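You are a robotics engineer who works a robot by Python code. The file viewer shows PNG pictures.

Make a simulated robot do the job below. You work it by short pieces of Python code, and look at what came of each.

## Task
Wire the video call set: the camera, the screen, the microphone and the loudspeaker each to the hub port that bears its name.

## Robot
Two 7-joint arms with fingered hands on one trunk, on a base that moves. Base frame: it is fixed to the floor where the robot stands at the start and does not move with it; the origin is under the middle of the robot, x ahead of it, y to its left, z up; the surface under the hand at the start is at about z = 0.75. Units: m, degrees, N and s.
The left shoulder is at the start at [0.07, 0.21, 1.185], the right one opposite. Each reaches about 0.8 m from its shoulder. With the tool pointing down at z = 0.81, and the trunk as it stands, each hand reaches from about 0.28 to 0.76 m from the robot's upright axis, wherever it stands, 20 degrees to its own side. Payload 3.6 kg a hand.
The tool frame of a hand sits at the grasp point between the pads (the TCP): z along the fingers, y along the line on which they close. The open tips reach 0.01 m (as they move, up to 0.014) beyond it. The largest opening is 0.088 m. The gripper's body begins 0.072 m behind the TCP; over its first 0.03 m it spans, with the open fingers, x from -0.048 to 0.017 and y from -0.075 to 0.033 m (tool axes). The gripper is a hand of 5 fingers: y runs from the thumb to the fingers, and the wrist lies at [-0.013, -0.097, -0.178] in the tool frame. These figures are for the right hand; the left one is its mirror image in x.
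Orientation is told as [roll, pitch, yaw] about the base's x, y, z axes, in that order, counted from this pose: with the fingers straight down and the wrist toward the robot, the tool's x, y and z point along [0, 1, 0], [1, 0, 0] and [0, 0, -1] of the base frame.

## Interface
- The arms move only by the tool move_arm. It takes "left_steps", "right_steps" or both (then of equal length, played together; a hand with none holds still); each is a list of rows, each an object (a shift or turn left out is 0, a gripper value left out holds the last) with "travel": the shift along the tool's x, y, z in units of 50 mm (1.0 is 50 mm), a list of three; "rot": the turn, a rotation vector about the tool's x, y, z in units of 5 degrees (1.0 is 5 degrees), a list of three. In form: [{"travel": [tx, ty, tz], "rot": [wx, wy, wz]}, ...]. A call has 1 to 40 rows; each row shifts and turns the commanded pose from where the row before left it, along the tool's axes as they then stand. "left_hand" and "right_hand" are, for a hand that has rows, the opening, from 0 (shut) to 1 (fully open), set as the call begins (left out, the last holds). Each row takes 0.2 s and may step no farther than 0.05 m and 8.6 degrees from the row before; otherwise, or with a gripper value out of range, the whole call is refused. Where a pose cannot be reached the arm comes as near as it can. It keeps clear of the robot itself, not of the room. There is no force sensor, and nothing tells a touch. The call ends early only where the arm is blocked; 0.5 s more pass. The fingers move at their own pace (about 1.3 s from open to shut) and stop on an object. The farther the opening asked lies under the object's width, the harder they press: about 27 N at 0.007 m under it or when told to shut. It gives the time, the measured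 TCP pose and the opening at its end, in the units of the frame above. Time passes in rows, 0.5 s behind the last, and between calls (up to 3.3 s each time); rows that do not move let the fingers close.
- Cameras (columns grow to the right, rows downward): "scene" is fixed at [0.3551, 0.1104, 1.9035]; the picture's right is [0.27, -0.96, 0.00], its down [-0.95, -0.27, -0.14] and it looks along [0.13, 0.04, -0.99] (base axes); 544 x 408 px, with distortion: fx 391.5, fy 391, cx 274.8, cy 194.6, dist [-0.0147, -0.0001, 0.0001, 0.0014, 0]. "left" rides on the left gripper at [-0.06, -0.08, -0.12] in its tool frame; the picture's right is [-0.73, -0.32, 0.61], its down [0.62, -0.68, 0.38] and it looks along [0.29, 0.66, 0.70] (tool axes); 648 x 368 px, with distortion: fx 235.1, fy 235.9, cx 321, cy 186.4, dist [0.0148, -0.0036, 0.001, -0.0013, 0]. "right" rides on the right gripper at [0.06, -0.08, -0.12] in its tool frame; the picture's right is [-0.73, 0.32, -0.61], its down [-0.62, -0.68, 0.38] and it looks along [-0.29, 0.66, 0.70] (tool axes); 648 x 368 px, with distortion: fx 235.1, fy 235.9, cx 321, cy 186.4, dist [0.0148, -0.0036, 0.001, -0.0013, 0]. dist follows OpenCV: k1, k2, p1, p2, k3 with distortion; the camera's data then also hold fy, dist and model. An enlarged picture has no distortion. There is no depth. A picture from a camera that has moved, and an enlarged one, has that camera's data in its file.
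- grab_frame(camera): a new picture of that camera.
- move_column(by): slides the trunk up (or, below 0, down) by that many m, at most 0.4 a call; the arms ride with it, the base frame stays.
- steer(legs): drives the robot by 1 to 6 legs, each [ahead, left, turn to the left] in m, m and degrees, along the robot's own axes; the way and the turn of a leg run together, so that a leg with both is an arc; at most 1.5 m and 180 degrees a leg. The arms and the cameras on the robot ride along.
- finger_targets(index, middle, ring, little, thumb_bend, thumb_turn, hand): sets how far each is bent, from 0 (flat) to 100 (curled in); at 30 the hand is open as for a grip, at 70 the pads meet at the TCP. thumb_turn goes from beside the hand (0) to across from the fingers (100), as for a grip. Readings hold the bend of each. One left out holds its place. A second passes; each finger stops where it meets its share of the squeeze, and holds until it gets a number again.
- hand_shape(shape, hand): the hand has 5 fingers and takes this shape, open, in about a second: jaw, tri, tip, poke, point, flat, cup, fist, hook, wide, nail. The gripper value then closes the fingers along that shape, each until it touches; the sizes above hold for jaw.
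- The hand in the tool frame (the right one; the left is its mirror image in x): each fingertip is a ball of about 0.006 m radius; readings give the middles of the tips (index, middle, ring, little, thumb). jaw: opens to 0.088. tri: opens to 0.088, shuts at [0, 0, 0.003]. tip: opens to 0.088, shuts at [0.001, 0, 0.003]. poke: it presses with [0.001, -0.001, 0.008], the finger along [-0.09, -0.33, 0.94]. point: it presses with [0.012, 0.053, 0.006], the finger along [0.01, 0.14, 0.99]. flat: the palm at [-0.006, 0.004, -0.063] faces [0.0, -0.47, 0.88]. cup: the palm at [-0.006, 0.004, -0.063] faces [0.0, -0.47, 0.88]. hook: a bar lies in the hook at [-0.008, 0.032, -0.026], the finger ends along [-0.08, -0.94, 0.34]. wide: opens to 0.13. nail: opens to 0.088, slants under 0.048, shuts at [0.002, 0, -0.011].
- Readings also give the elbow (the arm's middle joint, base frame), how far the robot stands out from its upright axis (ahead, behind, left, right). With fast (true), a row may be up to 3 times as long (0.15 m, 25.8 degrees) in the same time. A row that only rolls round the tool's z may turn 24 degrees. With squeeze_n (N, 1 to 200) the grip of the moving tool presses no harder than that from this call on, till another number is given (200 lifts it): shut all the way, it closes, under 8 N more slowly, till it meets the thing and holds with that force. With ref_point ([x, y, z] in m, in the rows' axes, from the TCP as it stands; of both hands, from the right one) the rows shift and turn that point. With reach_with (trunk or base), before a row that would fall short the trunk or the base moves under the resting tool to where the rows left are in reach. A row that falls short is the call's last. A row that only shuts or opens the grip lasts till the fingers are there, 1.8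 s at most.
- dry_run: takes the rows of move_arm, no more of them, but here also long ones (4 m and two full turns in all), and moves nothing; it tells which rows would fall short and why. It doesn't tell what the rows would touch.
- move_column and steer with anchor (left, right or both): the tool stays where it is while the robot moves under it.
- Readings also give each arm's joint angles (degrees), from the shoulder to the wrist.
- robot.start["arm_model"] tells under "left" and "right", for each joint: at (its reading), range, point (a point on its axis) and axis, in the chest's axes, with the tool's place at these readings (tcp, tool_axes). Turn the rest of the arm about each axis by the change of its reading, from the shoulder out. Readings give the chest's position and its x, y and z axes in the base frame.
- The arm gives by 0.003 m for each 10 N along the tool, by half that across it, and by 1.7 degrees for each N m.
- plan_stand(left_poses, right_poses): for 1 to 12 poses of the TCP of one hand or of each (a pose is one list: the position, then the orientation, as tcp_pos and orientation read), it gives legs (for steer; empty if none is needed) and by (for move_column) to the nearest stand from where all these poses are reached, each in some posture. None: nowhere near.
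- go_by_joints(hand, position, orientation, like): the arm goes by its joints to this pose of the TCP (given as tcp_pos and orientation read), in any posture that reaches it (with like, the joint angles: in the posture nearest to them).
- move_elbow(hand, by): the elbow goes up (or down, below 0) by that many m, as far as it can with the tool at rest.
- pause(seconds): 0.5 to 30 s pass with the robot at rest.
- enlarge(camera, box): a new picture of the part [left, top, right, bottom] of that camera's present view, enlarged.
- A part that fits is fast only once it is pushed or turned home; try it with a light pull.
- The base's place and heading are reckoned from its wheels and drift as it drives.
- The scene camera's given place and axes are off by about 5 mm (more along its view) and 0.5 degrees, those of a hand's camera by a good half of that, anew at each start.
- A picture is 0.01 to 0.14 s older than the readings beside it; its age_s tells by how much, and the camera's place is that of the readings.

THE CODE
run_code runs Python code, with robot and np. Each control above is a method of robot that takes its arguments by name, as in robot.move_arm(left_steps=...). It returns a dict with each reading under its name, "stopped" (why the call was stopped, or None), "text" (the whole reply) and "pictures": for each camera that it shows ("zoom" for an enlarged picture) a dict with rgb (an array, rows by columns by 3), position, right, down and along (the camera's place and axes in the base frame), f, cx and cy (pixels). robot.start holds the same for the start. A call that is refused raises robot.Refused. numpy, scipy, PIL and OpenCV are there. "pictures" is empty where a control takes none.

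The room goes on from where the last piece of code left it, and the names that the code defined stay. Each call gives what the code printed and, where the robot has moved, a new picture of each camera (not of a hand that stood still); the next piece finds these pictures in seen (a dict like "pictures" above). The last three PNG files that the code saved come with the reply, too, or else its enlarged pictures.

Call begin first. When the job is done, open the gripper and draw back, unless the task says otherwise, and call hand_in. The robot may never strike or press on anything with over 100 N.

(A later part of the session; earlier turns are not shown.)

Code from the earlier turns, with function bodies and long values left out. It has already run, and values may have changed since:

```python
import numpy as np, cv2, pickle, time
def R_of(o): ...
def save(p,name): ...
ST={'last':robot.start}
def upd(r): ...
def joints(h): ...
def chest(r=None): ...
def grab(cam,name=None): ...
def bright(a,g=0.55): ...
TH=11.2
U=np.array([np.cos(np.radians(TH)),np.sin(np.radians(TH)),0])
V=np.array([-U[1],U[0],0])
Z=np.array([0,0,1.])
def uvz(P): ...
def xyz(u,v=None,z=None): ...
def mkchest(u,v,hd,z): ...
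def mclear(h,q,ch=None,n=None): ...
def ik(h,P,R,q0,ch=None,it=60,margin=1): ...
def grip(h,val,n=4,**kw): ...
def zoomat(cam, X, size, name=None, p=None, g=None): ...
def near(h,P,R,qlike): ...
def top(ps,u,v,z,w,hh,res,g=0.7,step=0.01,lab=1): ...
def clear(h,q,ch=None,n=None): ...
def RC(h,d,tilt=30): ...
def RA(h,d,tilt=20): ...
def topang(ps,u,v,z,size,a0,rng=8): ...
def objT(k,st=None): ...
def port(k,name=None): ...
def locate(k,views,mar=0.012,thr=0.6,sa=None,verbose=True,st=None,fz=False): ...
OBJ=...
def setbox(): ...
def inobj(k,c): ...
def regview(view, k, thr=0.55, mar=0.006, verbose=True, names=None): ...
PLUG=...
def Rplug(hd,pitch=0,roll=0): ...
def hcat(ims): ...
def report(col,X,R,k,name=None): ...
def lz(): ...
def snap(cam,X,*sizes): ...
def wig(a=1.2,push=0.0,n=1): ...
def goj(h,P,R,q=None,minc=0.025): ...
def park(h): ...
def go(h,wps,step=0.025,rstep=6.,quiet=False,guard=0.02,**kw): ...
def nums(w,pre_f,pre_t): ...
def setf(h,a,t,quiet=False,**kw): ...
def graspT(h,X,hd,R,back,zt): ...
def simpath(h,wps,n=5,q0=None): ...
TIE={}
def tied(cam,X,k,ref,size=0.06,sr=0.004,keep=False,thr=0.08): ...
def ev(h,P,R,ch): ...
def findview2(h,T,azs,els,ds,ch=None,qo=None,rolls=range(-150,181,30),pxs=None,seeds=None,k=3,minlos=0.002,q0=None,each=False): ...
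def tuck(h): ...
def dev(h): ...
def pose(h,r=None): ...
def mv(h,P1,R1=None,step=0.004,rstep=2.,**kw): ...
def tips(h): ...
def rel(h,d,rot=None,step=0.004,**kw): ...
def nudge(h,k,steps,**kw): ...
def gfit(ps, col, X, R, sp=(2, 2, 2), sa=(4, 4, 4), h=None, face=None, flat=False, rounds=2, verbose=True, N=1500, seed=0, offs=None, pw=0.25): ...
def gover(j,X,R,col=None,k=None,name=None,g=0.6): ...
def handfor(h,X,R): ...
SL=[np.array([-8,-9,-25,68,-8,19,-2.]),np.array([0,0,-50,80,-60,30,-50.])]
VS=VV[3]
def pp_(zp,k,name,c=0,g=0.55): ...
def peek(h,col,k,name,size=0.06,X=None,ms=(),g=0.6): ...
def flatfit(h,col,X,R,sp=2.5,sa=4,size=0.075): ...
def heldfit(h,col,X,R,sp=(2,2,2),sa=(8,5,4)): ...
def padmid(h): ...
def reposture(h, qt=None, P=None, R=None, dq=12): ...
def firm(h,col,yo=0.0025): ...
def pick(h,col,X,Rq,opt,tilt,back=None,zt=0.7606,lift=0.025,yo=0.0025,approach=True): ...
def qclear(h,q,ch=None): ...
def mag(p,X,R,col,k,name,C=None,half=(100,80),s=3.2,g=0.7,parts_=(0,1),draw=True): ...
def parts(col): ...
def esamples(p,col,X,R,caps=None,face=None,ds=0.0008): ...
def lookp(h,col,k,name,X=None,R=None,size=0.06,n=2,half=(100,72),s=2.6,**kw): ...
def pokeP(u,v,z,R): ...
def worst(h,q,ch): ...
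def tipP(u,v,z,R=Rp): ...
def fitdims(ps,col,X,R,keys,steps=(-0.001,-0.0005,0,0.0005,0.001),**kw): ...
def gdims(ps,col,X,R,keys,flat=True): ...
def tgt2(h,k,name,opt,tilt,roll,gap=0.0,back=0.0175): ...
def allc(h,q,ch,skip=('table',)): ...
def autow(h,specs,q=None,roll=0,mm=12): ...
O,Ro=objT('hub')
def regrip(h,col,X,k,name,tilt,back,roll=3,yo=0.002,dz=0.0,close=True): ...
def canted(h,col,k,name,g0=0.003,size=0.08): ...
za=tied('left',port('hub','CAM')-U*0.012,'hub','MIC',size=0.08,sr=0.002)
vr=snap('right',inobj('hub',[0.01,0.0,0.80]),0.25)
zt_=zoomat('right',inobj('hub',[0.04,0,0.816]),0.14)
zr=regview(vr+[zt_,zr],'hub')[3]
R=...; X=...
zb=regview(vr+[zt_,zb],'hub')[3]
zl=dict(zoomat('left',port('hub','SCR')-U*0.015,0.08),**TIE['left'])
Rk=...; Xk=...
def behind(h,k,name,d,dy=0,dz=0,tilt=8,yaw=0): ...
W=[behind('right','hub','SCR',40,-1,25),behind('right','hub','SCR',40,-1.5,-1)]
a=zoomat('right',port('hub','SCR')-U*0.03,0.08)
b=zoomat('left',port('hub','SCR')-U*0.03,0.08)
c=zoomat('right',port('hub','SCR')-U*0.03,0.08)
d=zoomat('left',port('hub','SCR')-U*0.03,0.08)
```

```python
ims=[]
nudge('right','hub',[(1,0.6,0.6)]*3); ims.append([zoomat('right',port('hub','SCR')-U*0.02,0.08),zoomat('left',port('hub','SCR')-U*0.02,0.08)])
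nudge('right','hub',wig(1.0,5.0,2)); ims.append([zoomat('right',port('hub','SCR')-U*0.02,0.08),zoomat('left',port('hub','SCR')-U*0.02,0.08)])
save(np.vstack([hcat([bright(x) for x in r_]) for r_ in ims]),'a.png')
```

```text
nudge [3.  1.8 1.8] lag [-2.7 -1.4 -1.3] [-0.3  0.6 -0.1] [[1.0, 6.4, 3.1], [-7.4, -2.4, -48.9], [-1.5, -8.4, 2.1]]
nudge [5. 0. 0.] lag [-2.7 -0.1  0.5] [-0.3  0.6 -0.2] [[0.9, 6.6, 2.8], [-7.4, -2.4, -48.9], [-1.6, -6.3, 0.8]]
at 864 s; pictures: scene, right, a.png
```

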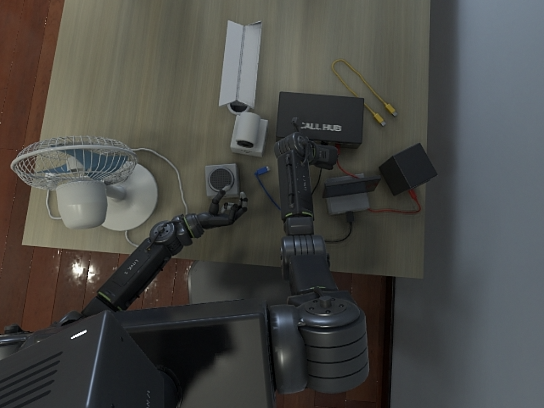

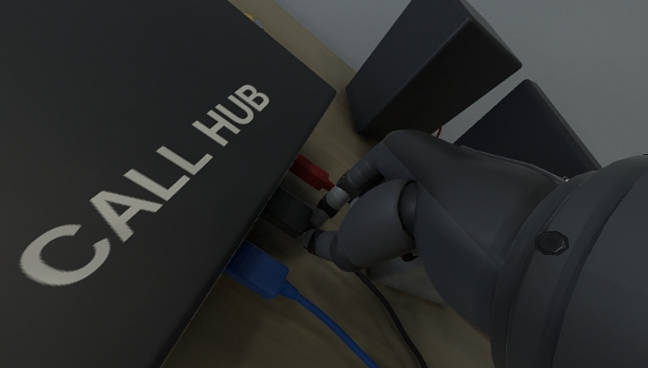

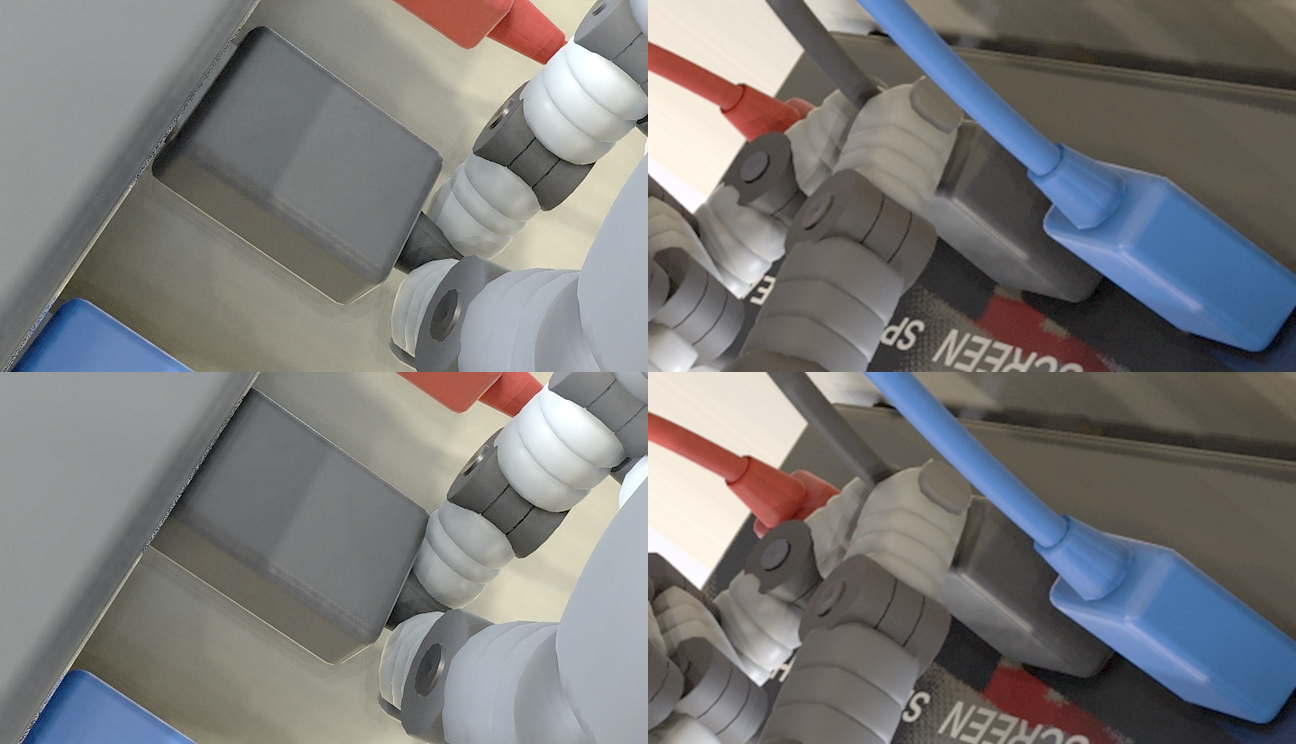

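```python
ims=[]
nudge('right','hub',wig(0.6,2.0,1)); ims.append(bright(zoomat('left',port('hub','SCR')-U*0.02,0.08)))
nudge('right','hub',[(-1.2,0,0)]*4); grip('right',0.17,1); nudge('right','hub',[(-2,0,3),(-2,0,10),(0,0,12)])
ims.append(bright(zoomat('left',port('hub','SCR')-U*0.02,0.08)))
go('right',[behind('right','hub','CAM',39,0.5,25)],step=0.008,quiet=True); mv('right',*behind('right','hub','CAM',39,0.7,0.5),step=0.005); print(dev('right'))
grip('right',0.04,1); print(tips('right')); ims.append(bright(zoomat('left',port('hub','CAM')-U*0.02,0.08)))
nudge('right','hub',[(1,-0.2,0)]*2+wig(0.9,5.5,2)); ims.append(bright(zoomat('left',port('hub','CAM')-U*0.02,0.08)))
save(np.vstack([hcat(ims[:2]),hcat(ims[2:])]),'a.png')
```

```text
nudge [2. 0. 0.] lag [-5.6 -1.5  1.3] [-0.3  0.7 -0.2] [[0.9, 6.6, 2.8], [-7.4, -2.4, -48.9], [-3.6, -7.0, 0.2]]
nudge [-4.8  0.   0. ] lag [-0.2 -2.   0.7] [-0.3  0.5 -0.1] [[0.9, 6.6, 2.8], [-7.4, -2.4, -48.9], [-2.3, -6.9, 0.3]]
nudge [-4  0 25] lag [ 0.2 -1.2  1. ] [-0.2  0.3 -0. ] [[0.1, 13.3, 4.8], [-6.5, -3.1, -38.1], [-0.5, -14.9, 3.3]]
(array([ 0.1, -0.8, -0.1]), array([-0.3,  0.3, -0. ]))
[[1.9, 6.1, 2.5], [-6.8, -4.0, -41.8], [0.1, -9.1, 1.9]]
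nudge [ 7.5 -0.4 -0. ] lag [-2.  -1.3 -1. ] [-0.3  0.4 -0.3] [[1.0, 6.9, 3.3], [-6.5, -3.6, -40.2], [-0.6, -9.2, 2.7]]
at 877 s; pictures: scene, right, a.png
```

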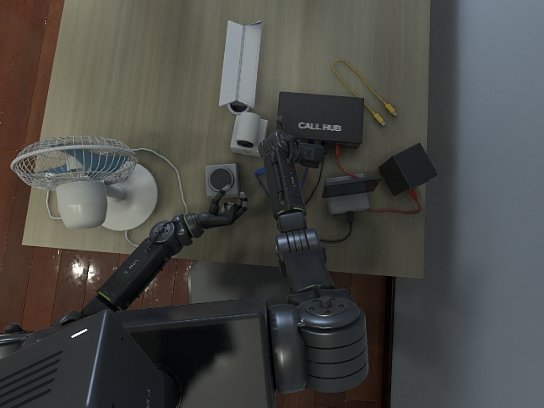

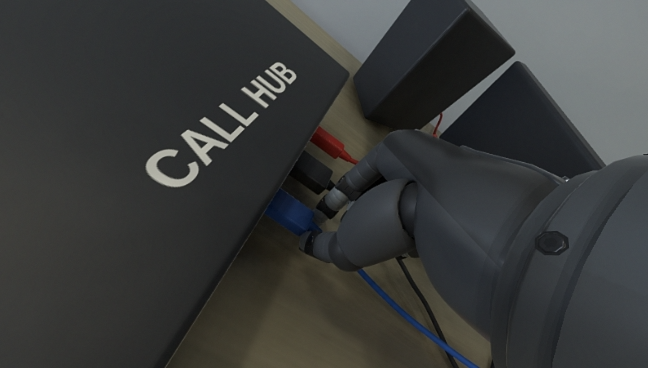

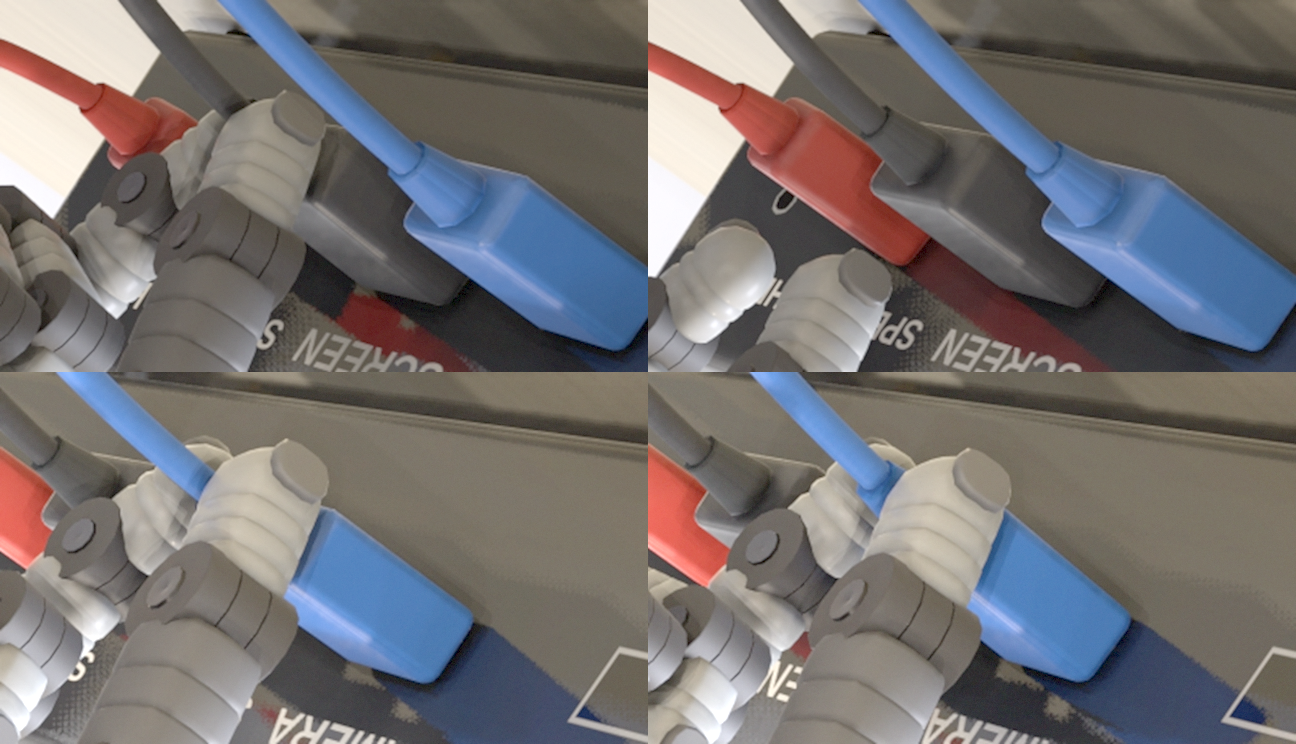

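```python
ims=[]
nudge('right','hub',wig(0.6,2.8,1)); ims.append(bright(zoomat('left',port('hub','CAM')-U*0.02,0.08)))
nudge('right','hub',[(-1.2,0,0)]*4); grip('right',0.17,1); nudge('right','hub',[(-2,0,3),(-3,0,10),(-6,0,12),(-8,3,12),(-5,3,10)])
ims.append(bright(zoomat('left',port('hub','CAM')-U*0.02,0.08)))
ims.append(bright(zoomat('right',port('hub','CAM')-U*0.01-V*0.005,0.06))); ims.append(bright(zoomat('right',port('hub','SCR')-U*0.01-V*0.018,0.085)))
save(np.vstack([hcat(ims[:2]),hcat(ims[2:])]),'a.png')
```

```text
nudge [2.8 0.  0. ] lag [-4.7 -1.5 -0.3] [-0.3  0.5 -0.2] [[0.7, 8.8, 4.3], [-6.5, -3.6, -40.2], [-0.6, -9.2, 2.7]]
nudge [-4.8  0.   0. ] lag [ 0.7 -2.5  0.1] [-0.2  0.4 -0.2] [[1.4, 8.1, 4.1], [-6.5, -3.6, -40.2], [-0.6, -9.2, 2.7]]
nudge [-24   6  47] lag [ 1.9 -2.1 -1.6] [-0.1  0.2  0.1] [[-0.1, 14.6, 3.6], [-6.8, -2.8, -40.0], [-0.8, -14.2, 1.7]]
at 882 s; pictures: scene, right, a.png
```

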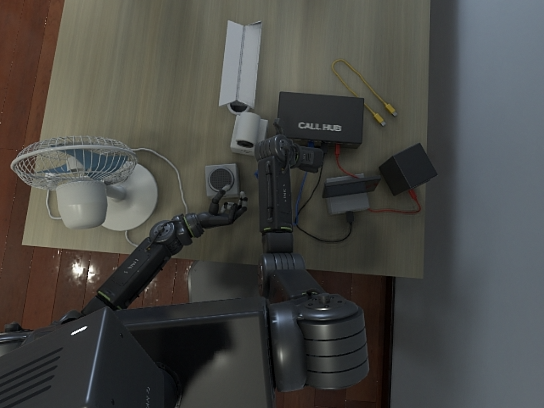

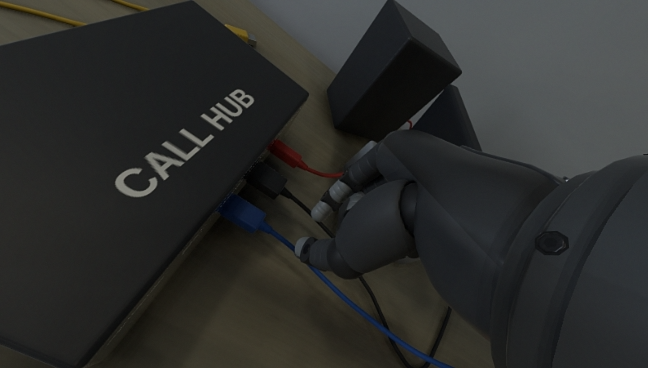

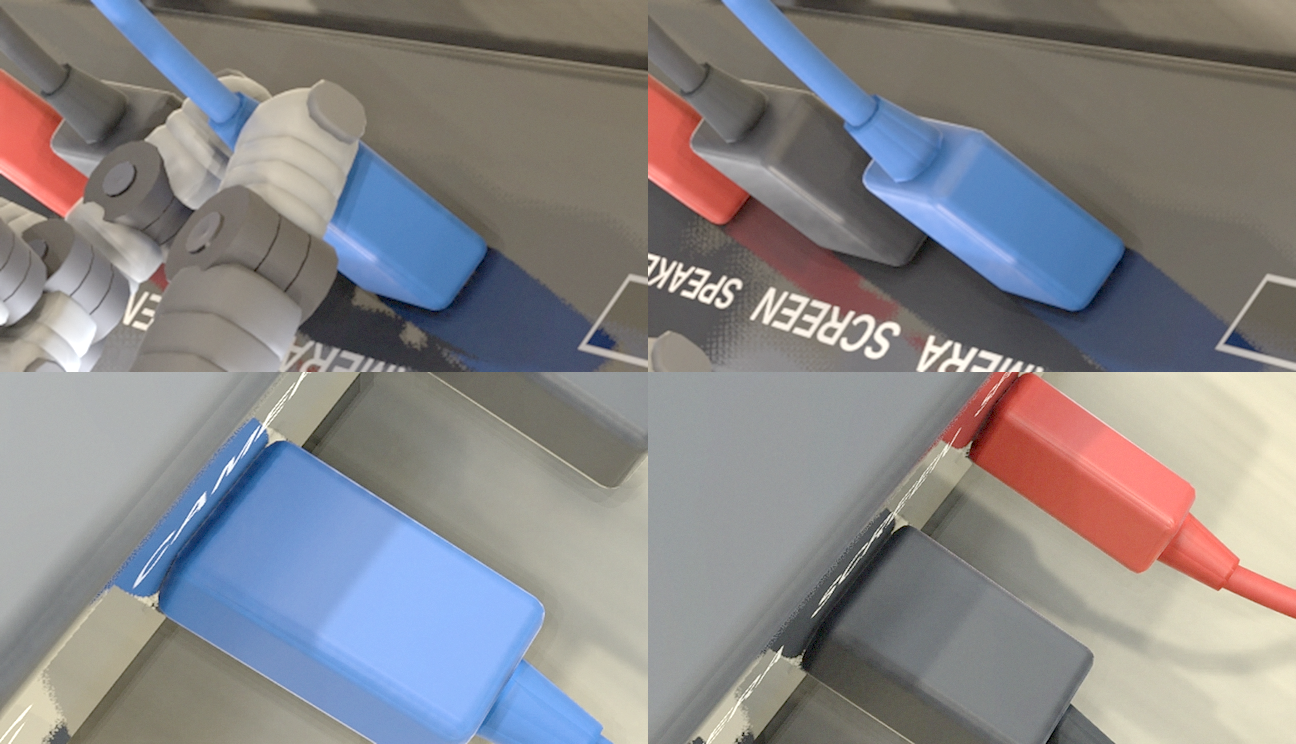

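```python
go('right',[(xyz(0.62,-0.03,0.90),RA('right',15,15))],step=0.02,quiet=True)
P,Rh=behind('right','scr',None,60,0,35,tilt=10); goj('right',P,Rh,near('right',P,Rh,np.array([-28,10,0,95,-35,-65,105.])))
VSs=findview2('left',port('scr')-U*0.004,[120,126],[12,18],[0.3,0.36],None,None,k=3,each=True,seeds=SL+[VS[2]],q0=joints('left'))
goj('left',*VSs[0])
vr=snap('right',port('scr')+Z*0.006,0.12,0.07); st=locate('scr',[vr],mar=0.006,thr=0.5,names=None) if False else locate('scr',[vr],mar=0.006,thr=0.5)
zr=zoomat('right',port('scr')-U*0.015,0.07); zl=zoomat('left',port('scr')-U*0.012,0.07)
Xk,Rk=gfit([zr],'black',port('scr')-U*0.0005,objT('scr')[1],(2,2,0.2),(2,2,3),face=(port('scr')+U*0.002,objT('scr')[1][:,0]),N=600); report('black',Xk,Rk,'scr')
save(hcat([gover(0,Xk,Rk),bright(zl)]),'a.png')
```

```text
right goj legs 2 (0.027, 'screen') uvz [ 0.4437 -0.1864  0.8225] q [-35.  -1.  15. 107. -32. -58.  93.] dq 0 (0.048, 'screenbase')
1.16 (120, 12, 0.36, 90, (430, 150)) tcp [0.411 0.012 0.906] [-16.   7. -53.  83. -51.  23. -41.] (0.089, 'table') gap 0.063
1.16 (126, 12, 0.36, 90, (430, 150)) tcp [0.392 0.002 0.906] [-25.   1. -47.  82. -52.  24. -50.] (0.093, 'table') gap 0.053
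1.15 (120, 18, 0.36, 90, (422, 80)) tcp [0.445 0.03  0.938] [-23.   2. -48.  91. -50.  12. -45.] (0.125, 'table') gap 0.057
left goj legs 1 (0.026, 'body') uvz [0.4107 0.0125 0.9061] q [-16.   6. -53.  83. -51.  23. -41.] dq 1 (0.026, 'body')
scr not seen
gfit 236 [173] [ 0.5039 -0.171   0.7841] [11.8  3.1  1.8] moved [ 2.   1.8 -0.4] [ 1.8 -3.1 -0.8] offs 
TIP (in,left,up) mm [10.5   1.81  0.14] FRONT [ 1.51  1.94 -0.35] ypr [-0.8  3.1  1.8]
at 889 s; pictures: scene, right, left, a.png
```

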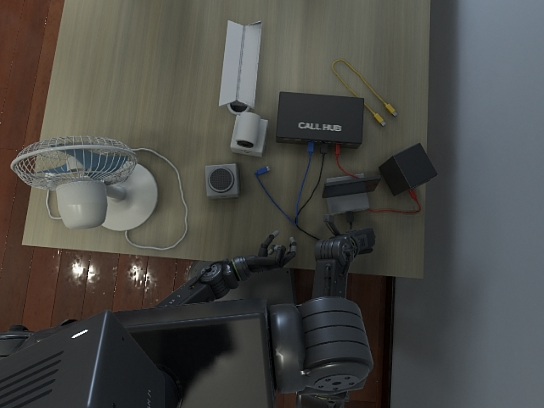

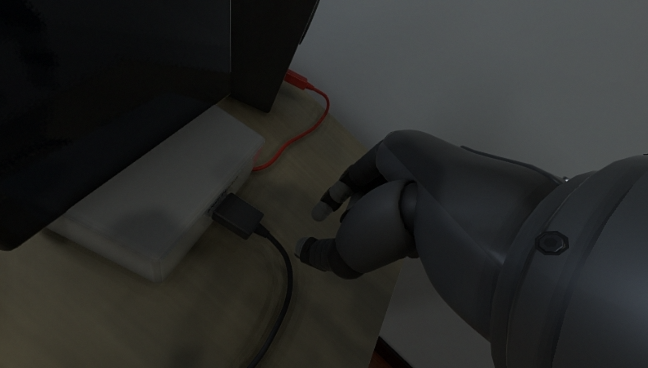

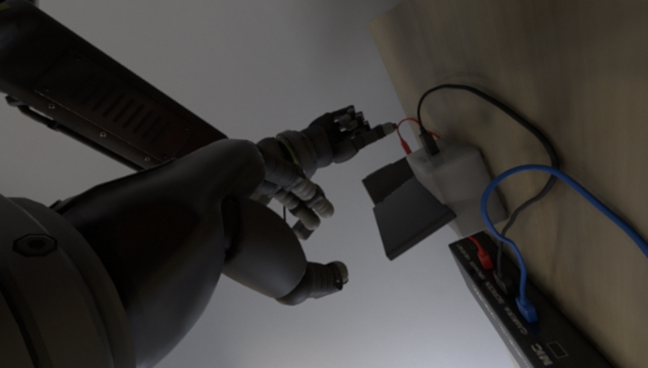

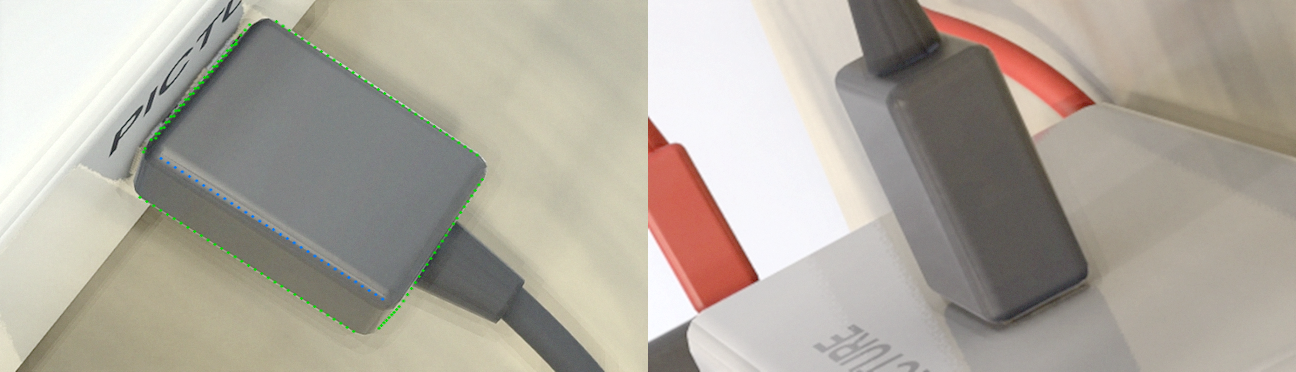

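```python
OBJ['scr']=np.array([0.5044,-0.1709,12.4]); setbox(); ims=[]
def two(k,name=None,h='right',d=0.018,size=0.08):
    o='left' if h=='right' else 'right'; C=port(k,name)-objT(k)[1][:,0]*d
    return hcat([bright(zoomat(h,C,size)),bright(zoomat(o,C,size))])
go('right',[behind('right','scr',None,39,0,22)],step=0.008,quiet=True); mv('right',*behind('right','scr',None,39,0.3,-0.5),step=0.005); print(dev('right'))
grip('right',0.04,1); print(tips('right'))
nudge('right','scr',[(1,0,0.3)]*2+wig(0.9,5.5,2)); ims.append(two('scr'))
nudge('right','scr',wig(0.6,2.5,1)); ims.append(two('scr'))
save(np.vstack(ims),'a.png')
```

```text
(array([ 1.1,  0.5, -0.8]), array([ 0.14, -0.17,  0.2 ]))
[[1.6, 7.6, 2.6], [-6.0, -2.8, -46.6], [0.2, -8.3, 2.3]]
nudge [7.5 0.  0.6] lag [-4.   0.7  0.2] [ 0.2 -0.  -0.1] [[0.7, 9.7, 4.0], [-7.1, -2.7, -41.3], [-1.1, -8.1, 2.4]]
nudge [2.5 0.  0. ] lag [-4.6  0.  -0.9] [0.1 0.2 0. ] [[0.7, 9.7, 4.0], [-7.4, -2.9, -40.7], [-1.1, -8.8, 2.0]]
at 900 s; pictures: scene, right, a.png
```

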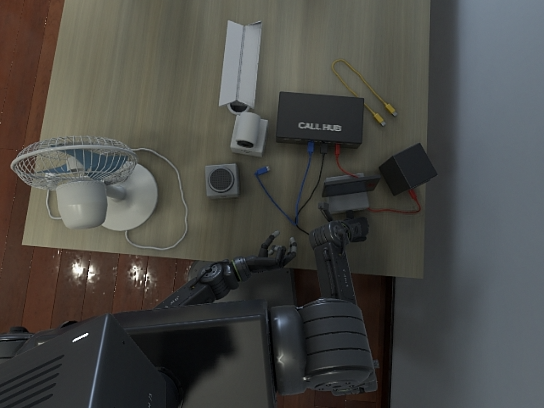

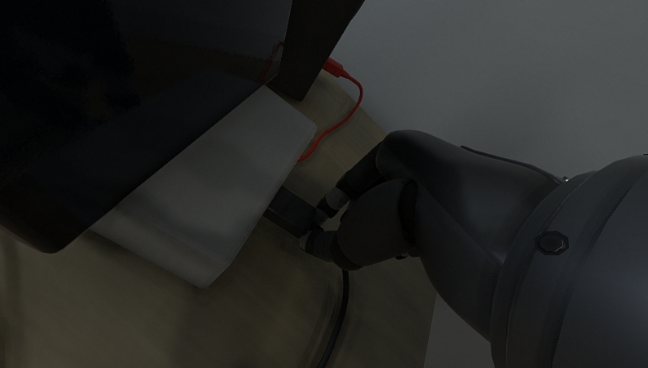

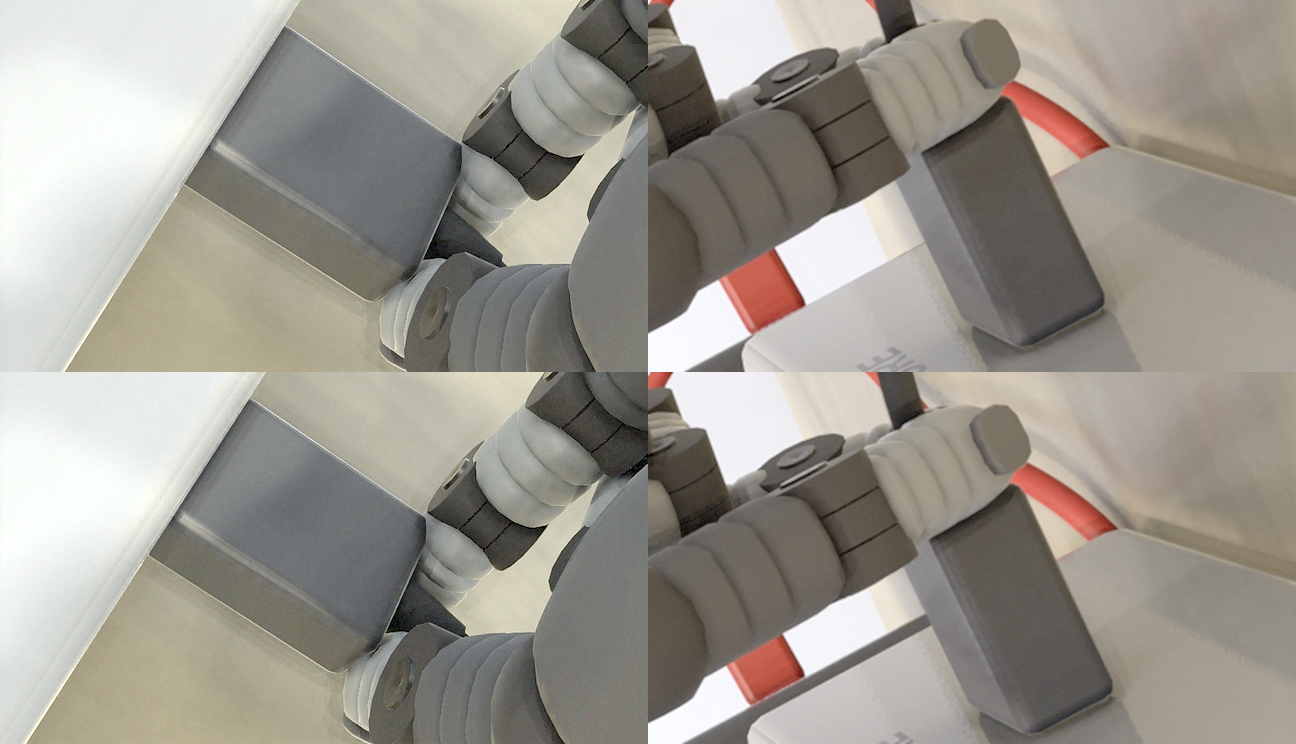

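```python
ims=[]
nudge('right','scr',[(1.0,0,0)]*9); OBJ['scr'][:2]+=uvz(objT('scr')[1][:,0])[:2]*0.011; ims.append(two('scr'))
nudge('right','scr',[(1.0,0,0)]*9); OBJ['scr'][:2]+=uvz(objT('scr')[1][:,0])[:2]*0.009; ims.append(two('scr'))
save(np.vstack(ims),'a.png')
```

```text
nudge [9. 0. 0.] lag [-4.5 -0.7  0. ] [0.2 0.1 0. ] [[0.7, 9.7, 4.0], [-7.4, -2.9, -40.7], [-1.1, -8.8, 2.0]]
nudge [9. 0. 0.] lag [-4.4  0.5 -1. ] [0.2 0.1 0. ] [[0.7, 9.7, 4.0], [-7.4, -2.9, -40.7], [-1.1, -8.8, 2.0]]
at 904 s; pictures: scene, right, a.png
```

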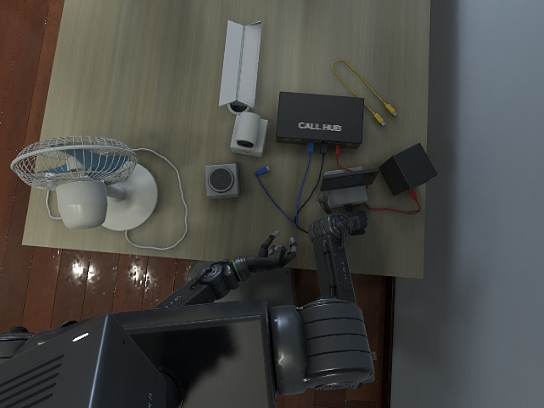

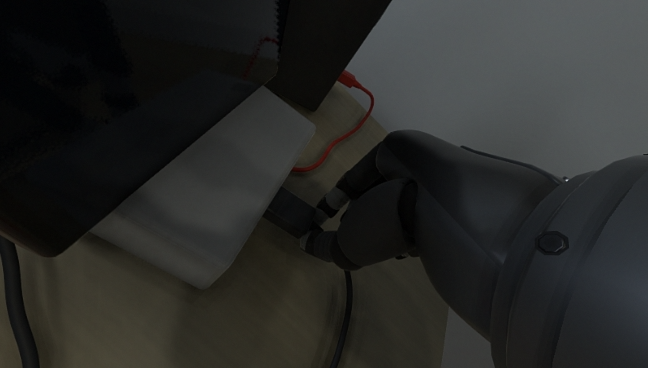

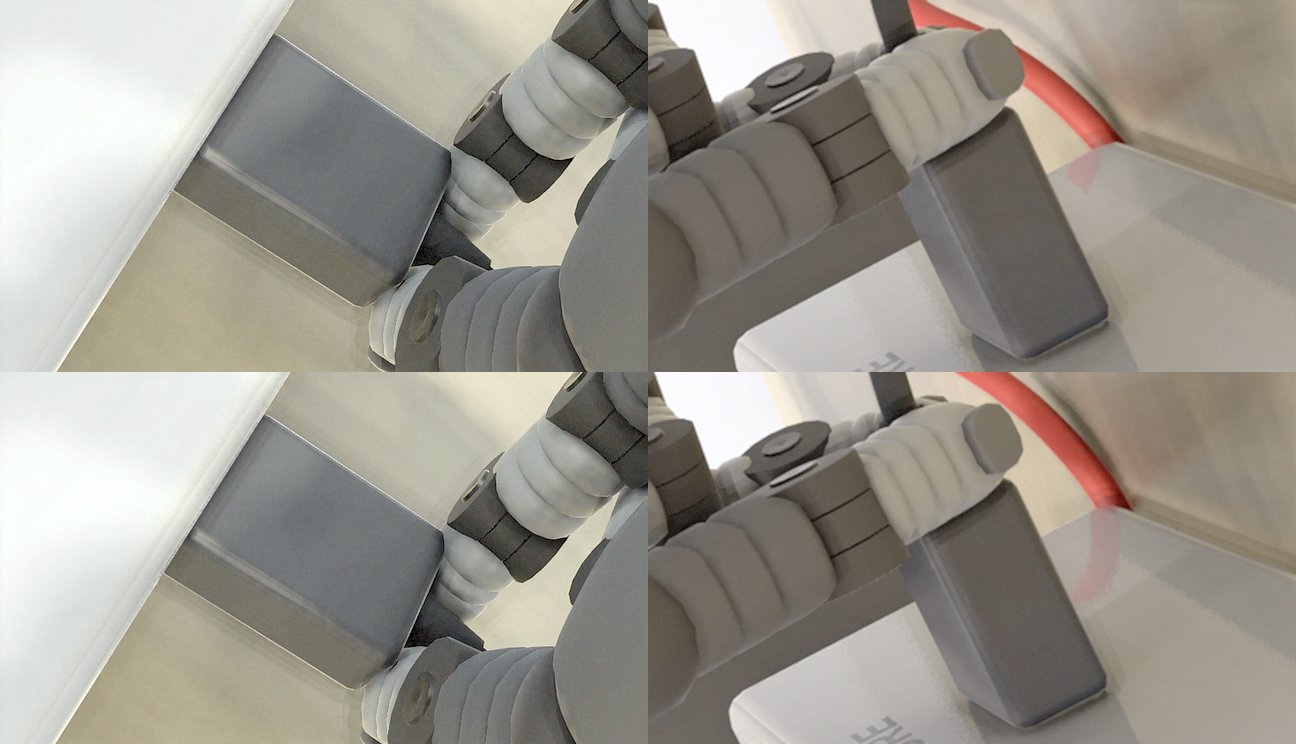

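```python
setbox(); nudge('right','scr',[(-1.2,0,0)]*4); grip('right',0.17,1); nudge('right','scr',[(-2,0,3),(-3,0,10),(-6,0,12),(-8,0,12),(-8,0,10)])
a=bright(zoomat('right',port('scr')-U*0.01,0.06))
tuck('left'); go('right',[(xyz(0.47,-0.17,0.93),RA('right',30,25))],step=0.02,quiet=True); park('right')
v=snap('scene',xyz(0.58,-0.12,0.78),0.55); v2=zoomat('scene',xyz(0.63,-0.19,0.8),0.2)
save(hcat([top(v+[v2],0.57,-0.1,0.757,0.62,0.45,0.0007,step=0.02,lab=2),np.rot90(a)]),'a.png')
```

```text
nudge [-4.8  0.   0. ] lag [-1.1 -1.5  0.6] [ 0.1 -0.1  0.1] [[0.7, 9.7, 4.0], [-7.4, -2.9, -40.7], [-1.1, -8.8, 2.0]]
nudge [-27   0  47] lag [-1.2 -0.1  0.7] [ 0.1 -0.2  0.2] [[-0.4, 12.8, 4.1], [-7.4, -2.9, -40.7], [-0.1, -14.1, 2.2]]
left goj legs 2 (0.026, 'body') uvz [0.1684 0.4916 0.8186] q [-56.  14.  10. 115.   4. -55.  11.] dq 1 (0.137, 'fanmotor')
right goj legs 1 (0.037, 'screen') uvz [0.6248 0.0811 1.0458] q [-18.  11.  -8. 128.   4. -40.  11.] dq 1 (0.09, 'body')
at 916 s; pictures: scene, right, left, a.png
```

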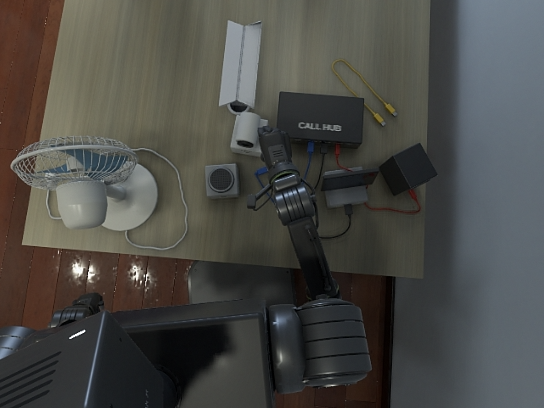

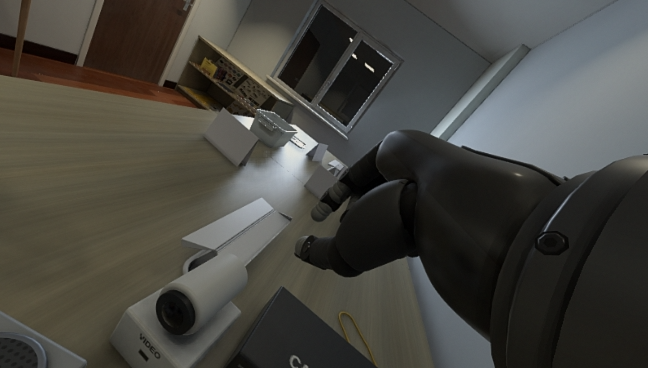

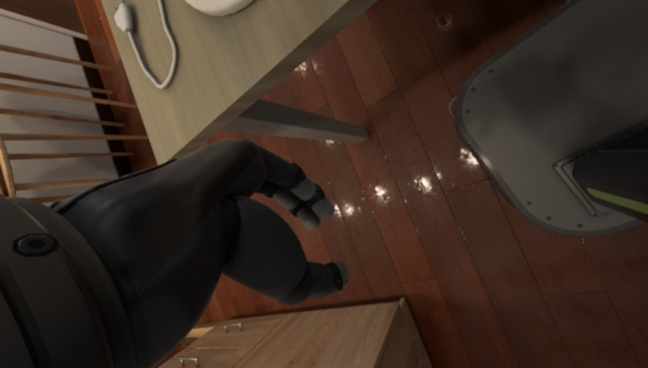

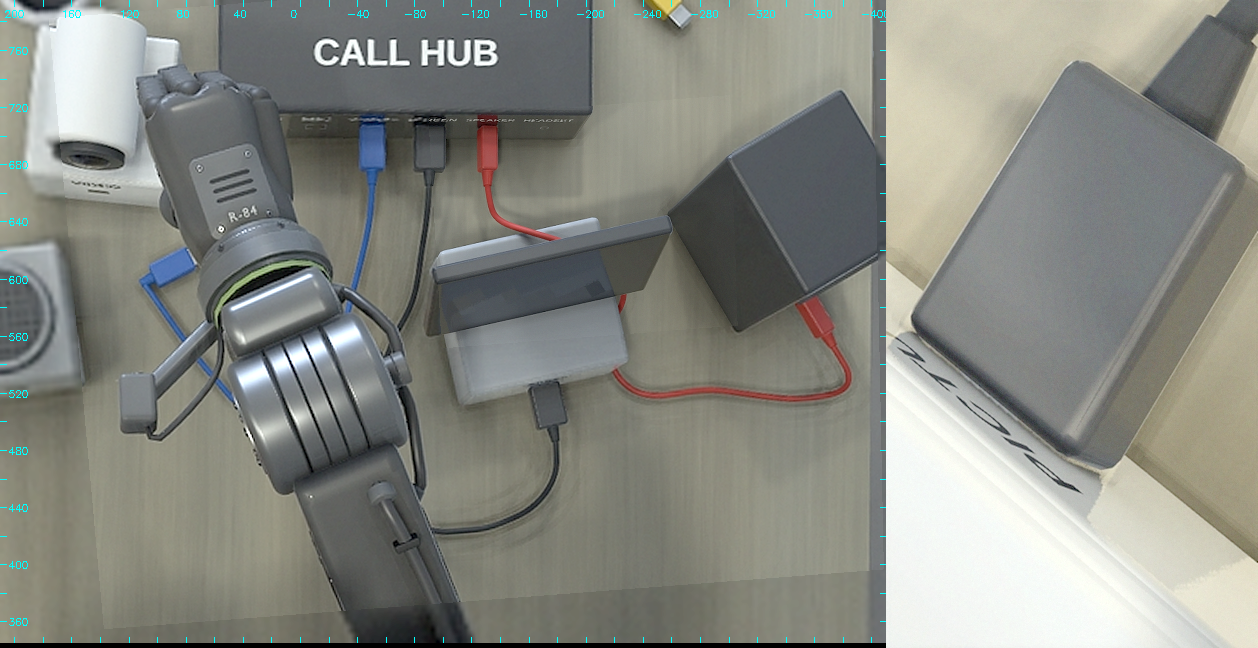

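```python
OBJ['scr']=np.array([0.5235,-0.167,12.4]); setbox()
st=locate('mic',[snap('scene',inobj('mic',[0.0,0,0.8]),0.2)]); 
O,Rm=objT('mic'); Rf=R_of([0,5,TH+8.8+90])
def fistP(s,z=0.763): return inobj('mic',[0.045,-0.045+s,z])-Rf@np.array([-0.012,0.035,0])*[1,1,0]
e=ev('right',fistP(-0.015),Rf,chest()); print(e); 
for s in (-0.015,0.0,0.035):
    q=ik('right',fistP(s),Rf,e[2])[0]; print(uvz(fistP(s)),q.round(0),{k:round(v,3) for k,v in clear('right',q).items() if v<0.05})
upd(robot.hand_shape(shape='fist',hand='right')); grip('right',0.0,1,squeeze_n=200); print(ST['last']['right_fingertips'],ST['last']['right_bend'])
goj('right',fistP(-0.02,0.86),Rf,near('right',fistP(-0.02,0.86),Rf,e[2]))
```

```text
mic [0.5177 0.1938 8.8   ] moved mm [ 0.7 -0.2] deg 0.00 dz 0.0 all/0:0.76,0.0 txt/0:0.78,0.0
(50.75598984711668, 0.052, array([ 40.6483,  27.756 , -94.8379,  60.7654, -76.8882,  29.486 , 102.5063]))
[0.5641 0.1053 0.763 ] [ 41.  28. -95.  61. -77.  29. 103.] {'table': 0.003, 'camera': 0.039, 'mic': 0.009, 'cambarrel': 0.025}
[0.5618 0.1201 0.763 ] [ 41.  26. -96.  60. -78.  29. 105.] {'table': 0.003, 'camera': 0.042, 'mic': -0.006, 'cambarrel': 0.023}
[0.5565 0.1547 0.763 ] [ 42.  21. -98.  59. -81.  27. 111.] {'table': 0.003, 'mic': -0.041, 'cambarrel': 0.021}
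[[0.0052, -0.005, -0.0481], [-0.0074, -0.0058, -0.0482], [-0.0206, -0.0079, -0.0526], [-0.0315, -0.0078, -0.0555], [0.0157, 0.0147, -0.0157]] [100.0, 100.0, 100.0, 100.0, 86.0, 85.0]
right goj legs 2 (0.029, 'cambarrel') uvz [0.5649 0.1004 0.86  ] q [ 50.  42. -96.  88. -94.  34. 128.] dq 3 (0.03, 'cambarrel')
at 922 s; pictures: scene, right, 1720_zoom.png
```

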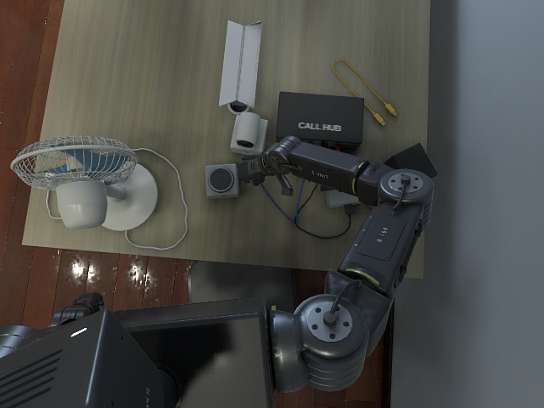

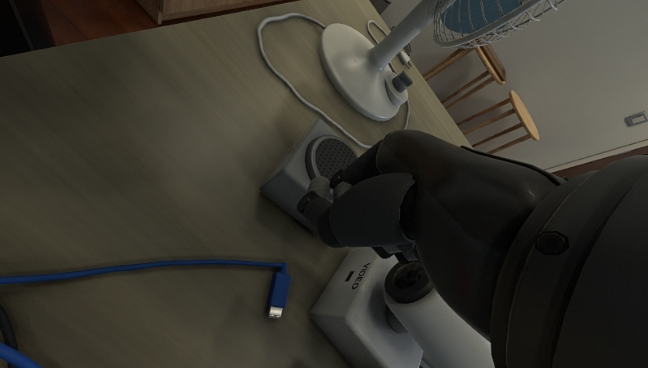

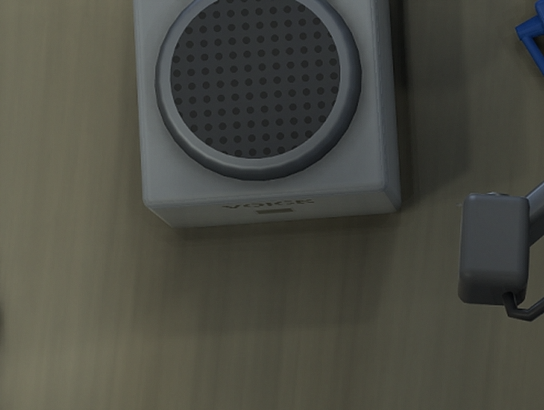

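```python
go('right',[(fistP(-0.015,0.80),Rf),(fistP(-0.012,0.759),Rf)],step=0.012)
def micpos(): 
    return locate('mic',[snap('scene',inobj('mic',[0.0,0,0.8]),0.2)],mar=0.02)
d=Rm[:,1]
for i in range(2):
    rel('right',d*0.014,step=0.002); st=micpos()
g=grab('right'); save(hcat([bright(g),bright(zoomat('scene',inobj('mic',[0.04,-0.02,0.8]),0.25))]),'a.png')
```

```text
right at uvz [0.5637 0.1083 0.759 ] err mm [-0.  0.  0.] q [ 38.  28. -90.  61. -81.  31. 103.] (0.05, 'cambarrel')
right rel [-2.1 13.8  0. ] -> [0.5615 0.1221 0.759 ] dev (array([ 0.4, -4.3,  1. ]), array([ 0.81,  0.02, -0.09]))
mic [0.5174 0.1946 8.8   ] moved mm [0.4 0.6] deg 0.00 dz 0.0 all/0:0.71,0.0 txt/0:0.72,0.0
right rel [-2.1 13.8  0. ] -> [0.5594 0.1359 0.759 ] dev (array([ 0.3, -3. ,  0.2]), array([0.81, 0.02, 0.01]))
mic not seen
at 929 s; pictures: scene, right, a.png
```

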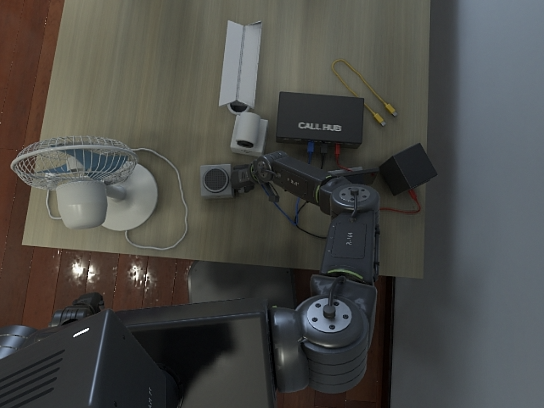

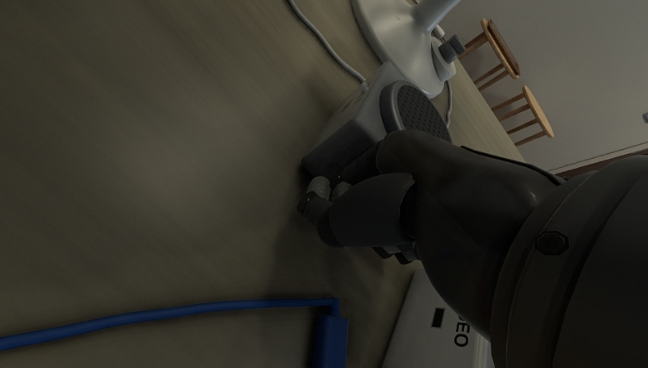

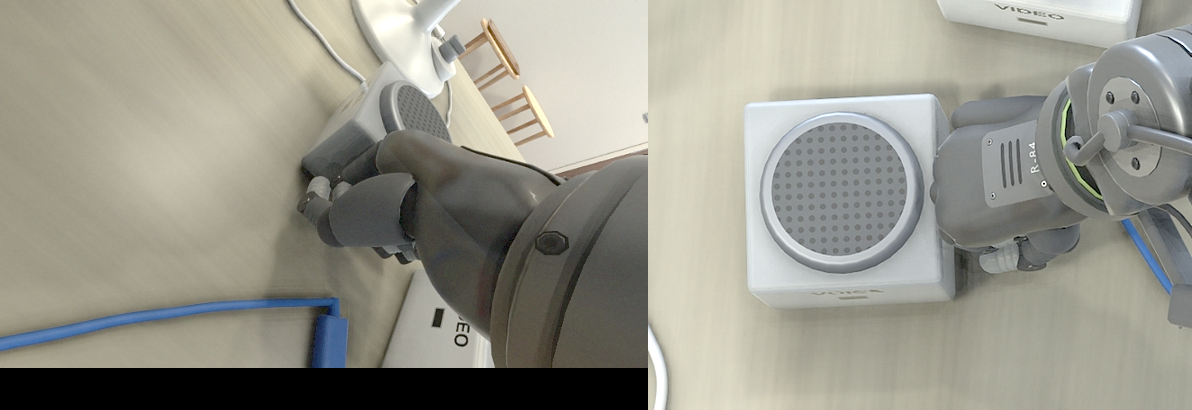

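```python
rel('right',d*0.015,step=0.002); rel('right',-d*0.02,step=0.006); go('right',[(pose('right')[0]+Z*0.11-U*0.02,Rf)],quiet=True)
upd(robot.hand_shape(shape='tri',hand='right')); grip('right',0.3,1)
park('right')
vs_=snap('scene',inobj('mic',[0.0,0.03,0.8]),0.2)
a=topang(vs_,0.555,0.23,0.811,(0.07,0.11),8,6); print(a)
st=locate('mic',[vs_],mar=0.012,st=[0.513,0.224,a]); 
save(top(vs_+[zoomat('scene',xyz(0.6,0.17,0.8),0.32)],0.6,0.17,0.811,0.3,0.24,0.0003,step=0.01,lab=2),'a.png')
```

```text
right rel [-2.3 14.8  0. ] -> [0.5571 0.1508 0.759 ] dev (array([-0.1, -2.9, -0.1]), array([ 0.9 ,  0.04, -0.09]))
right rel [  3.1 -19.8  -0. ] -> [0.5601 0.131  0.759 ] dev (array([-0.3,  0.9,  0.2]), array([0.2 , 0.03, 0.1 ]))
right goj legs 2 (0.037, 'fanhead') uvz [0.6258 0.0806 1.045 ] q [-18.  11.  -8. 128.   5. -40.  11.] dq 1 (0.091, 'body')
5.000000000000003
mic [0.514 0.226 5.   ] moved mm [-3. 32.] deg -3.80 dz 0.0 all/0:0.71,0.0 txt/0:0.73,0.0
at 940 s; pictures: scene, right, a.png
```

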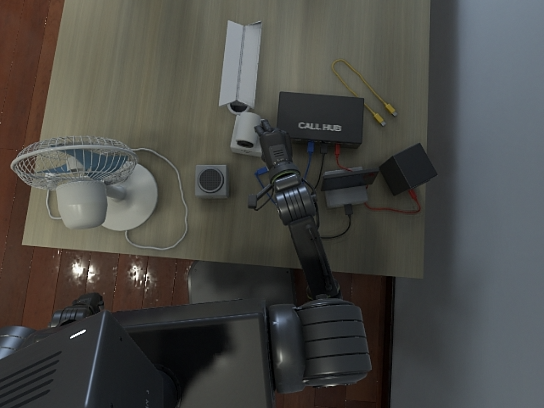

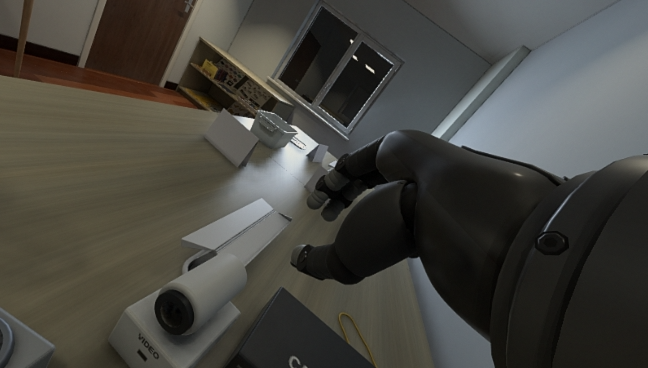

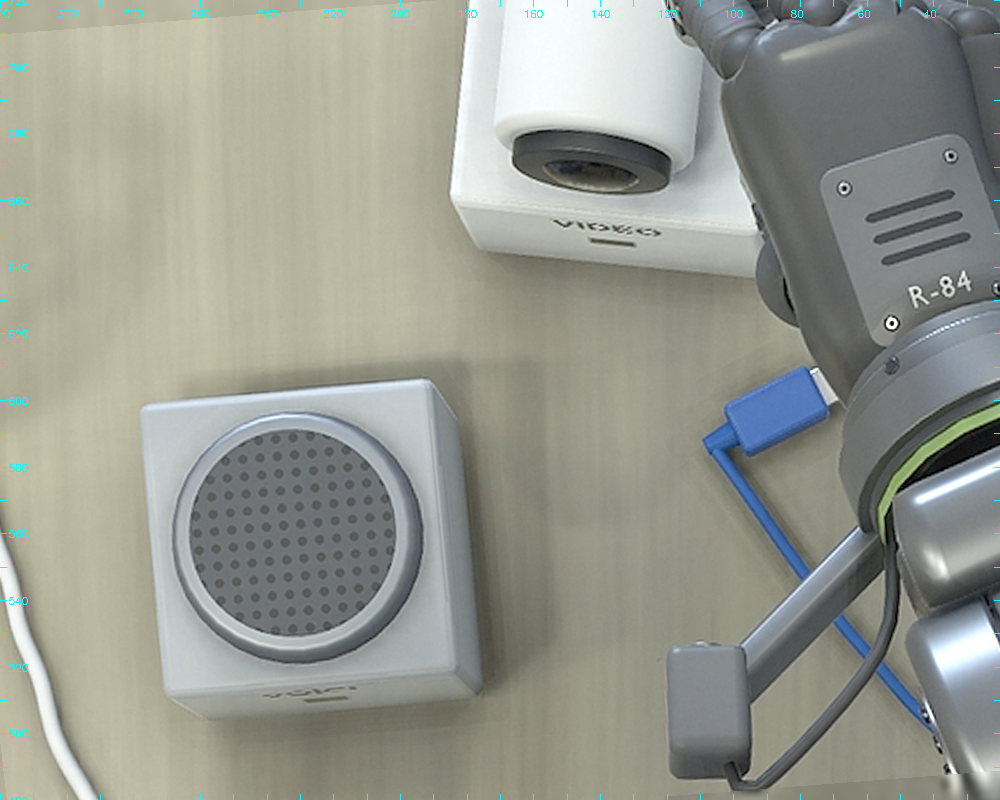

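```python
OBJ['mic']=np.array([0.514,0.226,5.2]); setbox()
Xy=xyz(0.785,-0.258,0.758)
for st in [(0.10,-0.05,-14),(0.115,-0.06,-10),(0.13,-0.04,-14),(0.11,-0.09,-12)]:
  for zc in (1.395,1.35):
    ch=mkchest(*st,zc); s=''
    for k,tilt in (('cam',12),('mic',8)):
        for roll,gap in ((2,0.01),(10,-0.003)):
            e=ev('left',*tgt2('left',k,None,'A',tilt,roll,gap),ch); s+=' | %s r%d '%(k,roll)+('m%2.0f %s'%(e[0],allc('left',e[2],ch)) if e else '--')
    R_=RA('left',-65,10); e=ev('left',xyz(0.608,0.093,0.761),R_,ch); s+=' | pick '+('m%2.0f %s'%(e[0],allc('left',e[2],ch)) if e else '--')
    R_=RC('right',-137,8); e=ev('right',graspT('right',Xy,-137,R_,0.02,0.762),R_,ch); s+=' | yel '+('m%2.0f %s'%(e[0],allc('right',e[2],ch)) if e else '--')
    print(st,zc,s)
  print('   parked',mclear('right',joints('right'),ch),mclear('left',joints('left'),ch))
```

```text
(0.1, -0.05, -14) 1.395  | cam r2 m17 cambarrel 12 | cam r10 m17 cambarrel 2 | mic r2 m12 mic 40 | mic r10 m12 mic 27 | pick m42 cambarrel 36 | yel --
(0.1, -0.05, -14) 1.35  | cam r2 m12 cambarrel 12 | cam r10 m11 cambarrel 2 | mic r2 m 9 mic 40 | mic r10 m 7 mic 27 | pick m36 cambarrel 36 | yel --
   parked (0.106, 'speaker') (0.068, 'table')
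(0.115, -0.06, -10) 1.395  | cam r2 m17 cambarrel 12 | cam r10 m16 cambarrel 2 | mic r2 m13 mic 40 | mic r10 m12 mic 27 | pick m42 cambarrel 36 | yel --
(0.115, -0.06, -10) 1.35  | cam r2 m12 cambarrel 12 | cam r10 m12 cambarrel 2 | mic r2 m 9 mic 40 | mic r10 m 8 mic 27 | pick m37 cambarrel 36 | yel --
   parked (0.094, 'speaker') (0.072, 'table')
(0.13, -0.04, -14) 1.395  | cam r2 m14 cambarrel 12 | cam r10 m13 cambarrel 2 | mic r2 m12 mic 40 | mic r10 m 9 mic 27 | pick m40 cambarrel 36 | yel --
(0.13, -0.04, -14) 1.35  | cam r2 m11 cambarrel 12 | cam r10 m10 cambarrel 2 | mic r2 m 7 mic 40 | mic r10 m 6 mic 27 | pick m34 cambarrel 36 | yel --
   parked (0.093, 'speaker') (0.046, 'table')
(0.11, -0.09, -12) 1.395  | cam r2 m18 cambarrel 12 | cam r10 m18 cambarrel 2 | mic r2 m14 mic 40 | mic r10 m13 mic 27 | pick m45 cambarrel 36 | yel --
(0.11, -0.09, -12) 1.35  | cam r2 m14 cambarrel 12 | cam r10 m13 cambarrel 2 | mic r2 m11 mic 40 | mic r10 m 9 mic 27 | pick m39 cambarrel 36 | yel --
   parked (0.097, 'speaker') (0.069, 'table')
at 940 s; pictures: none, as the robot has not moved
```

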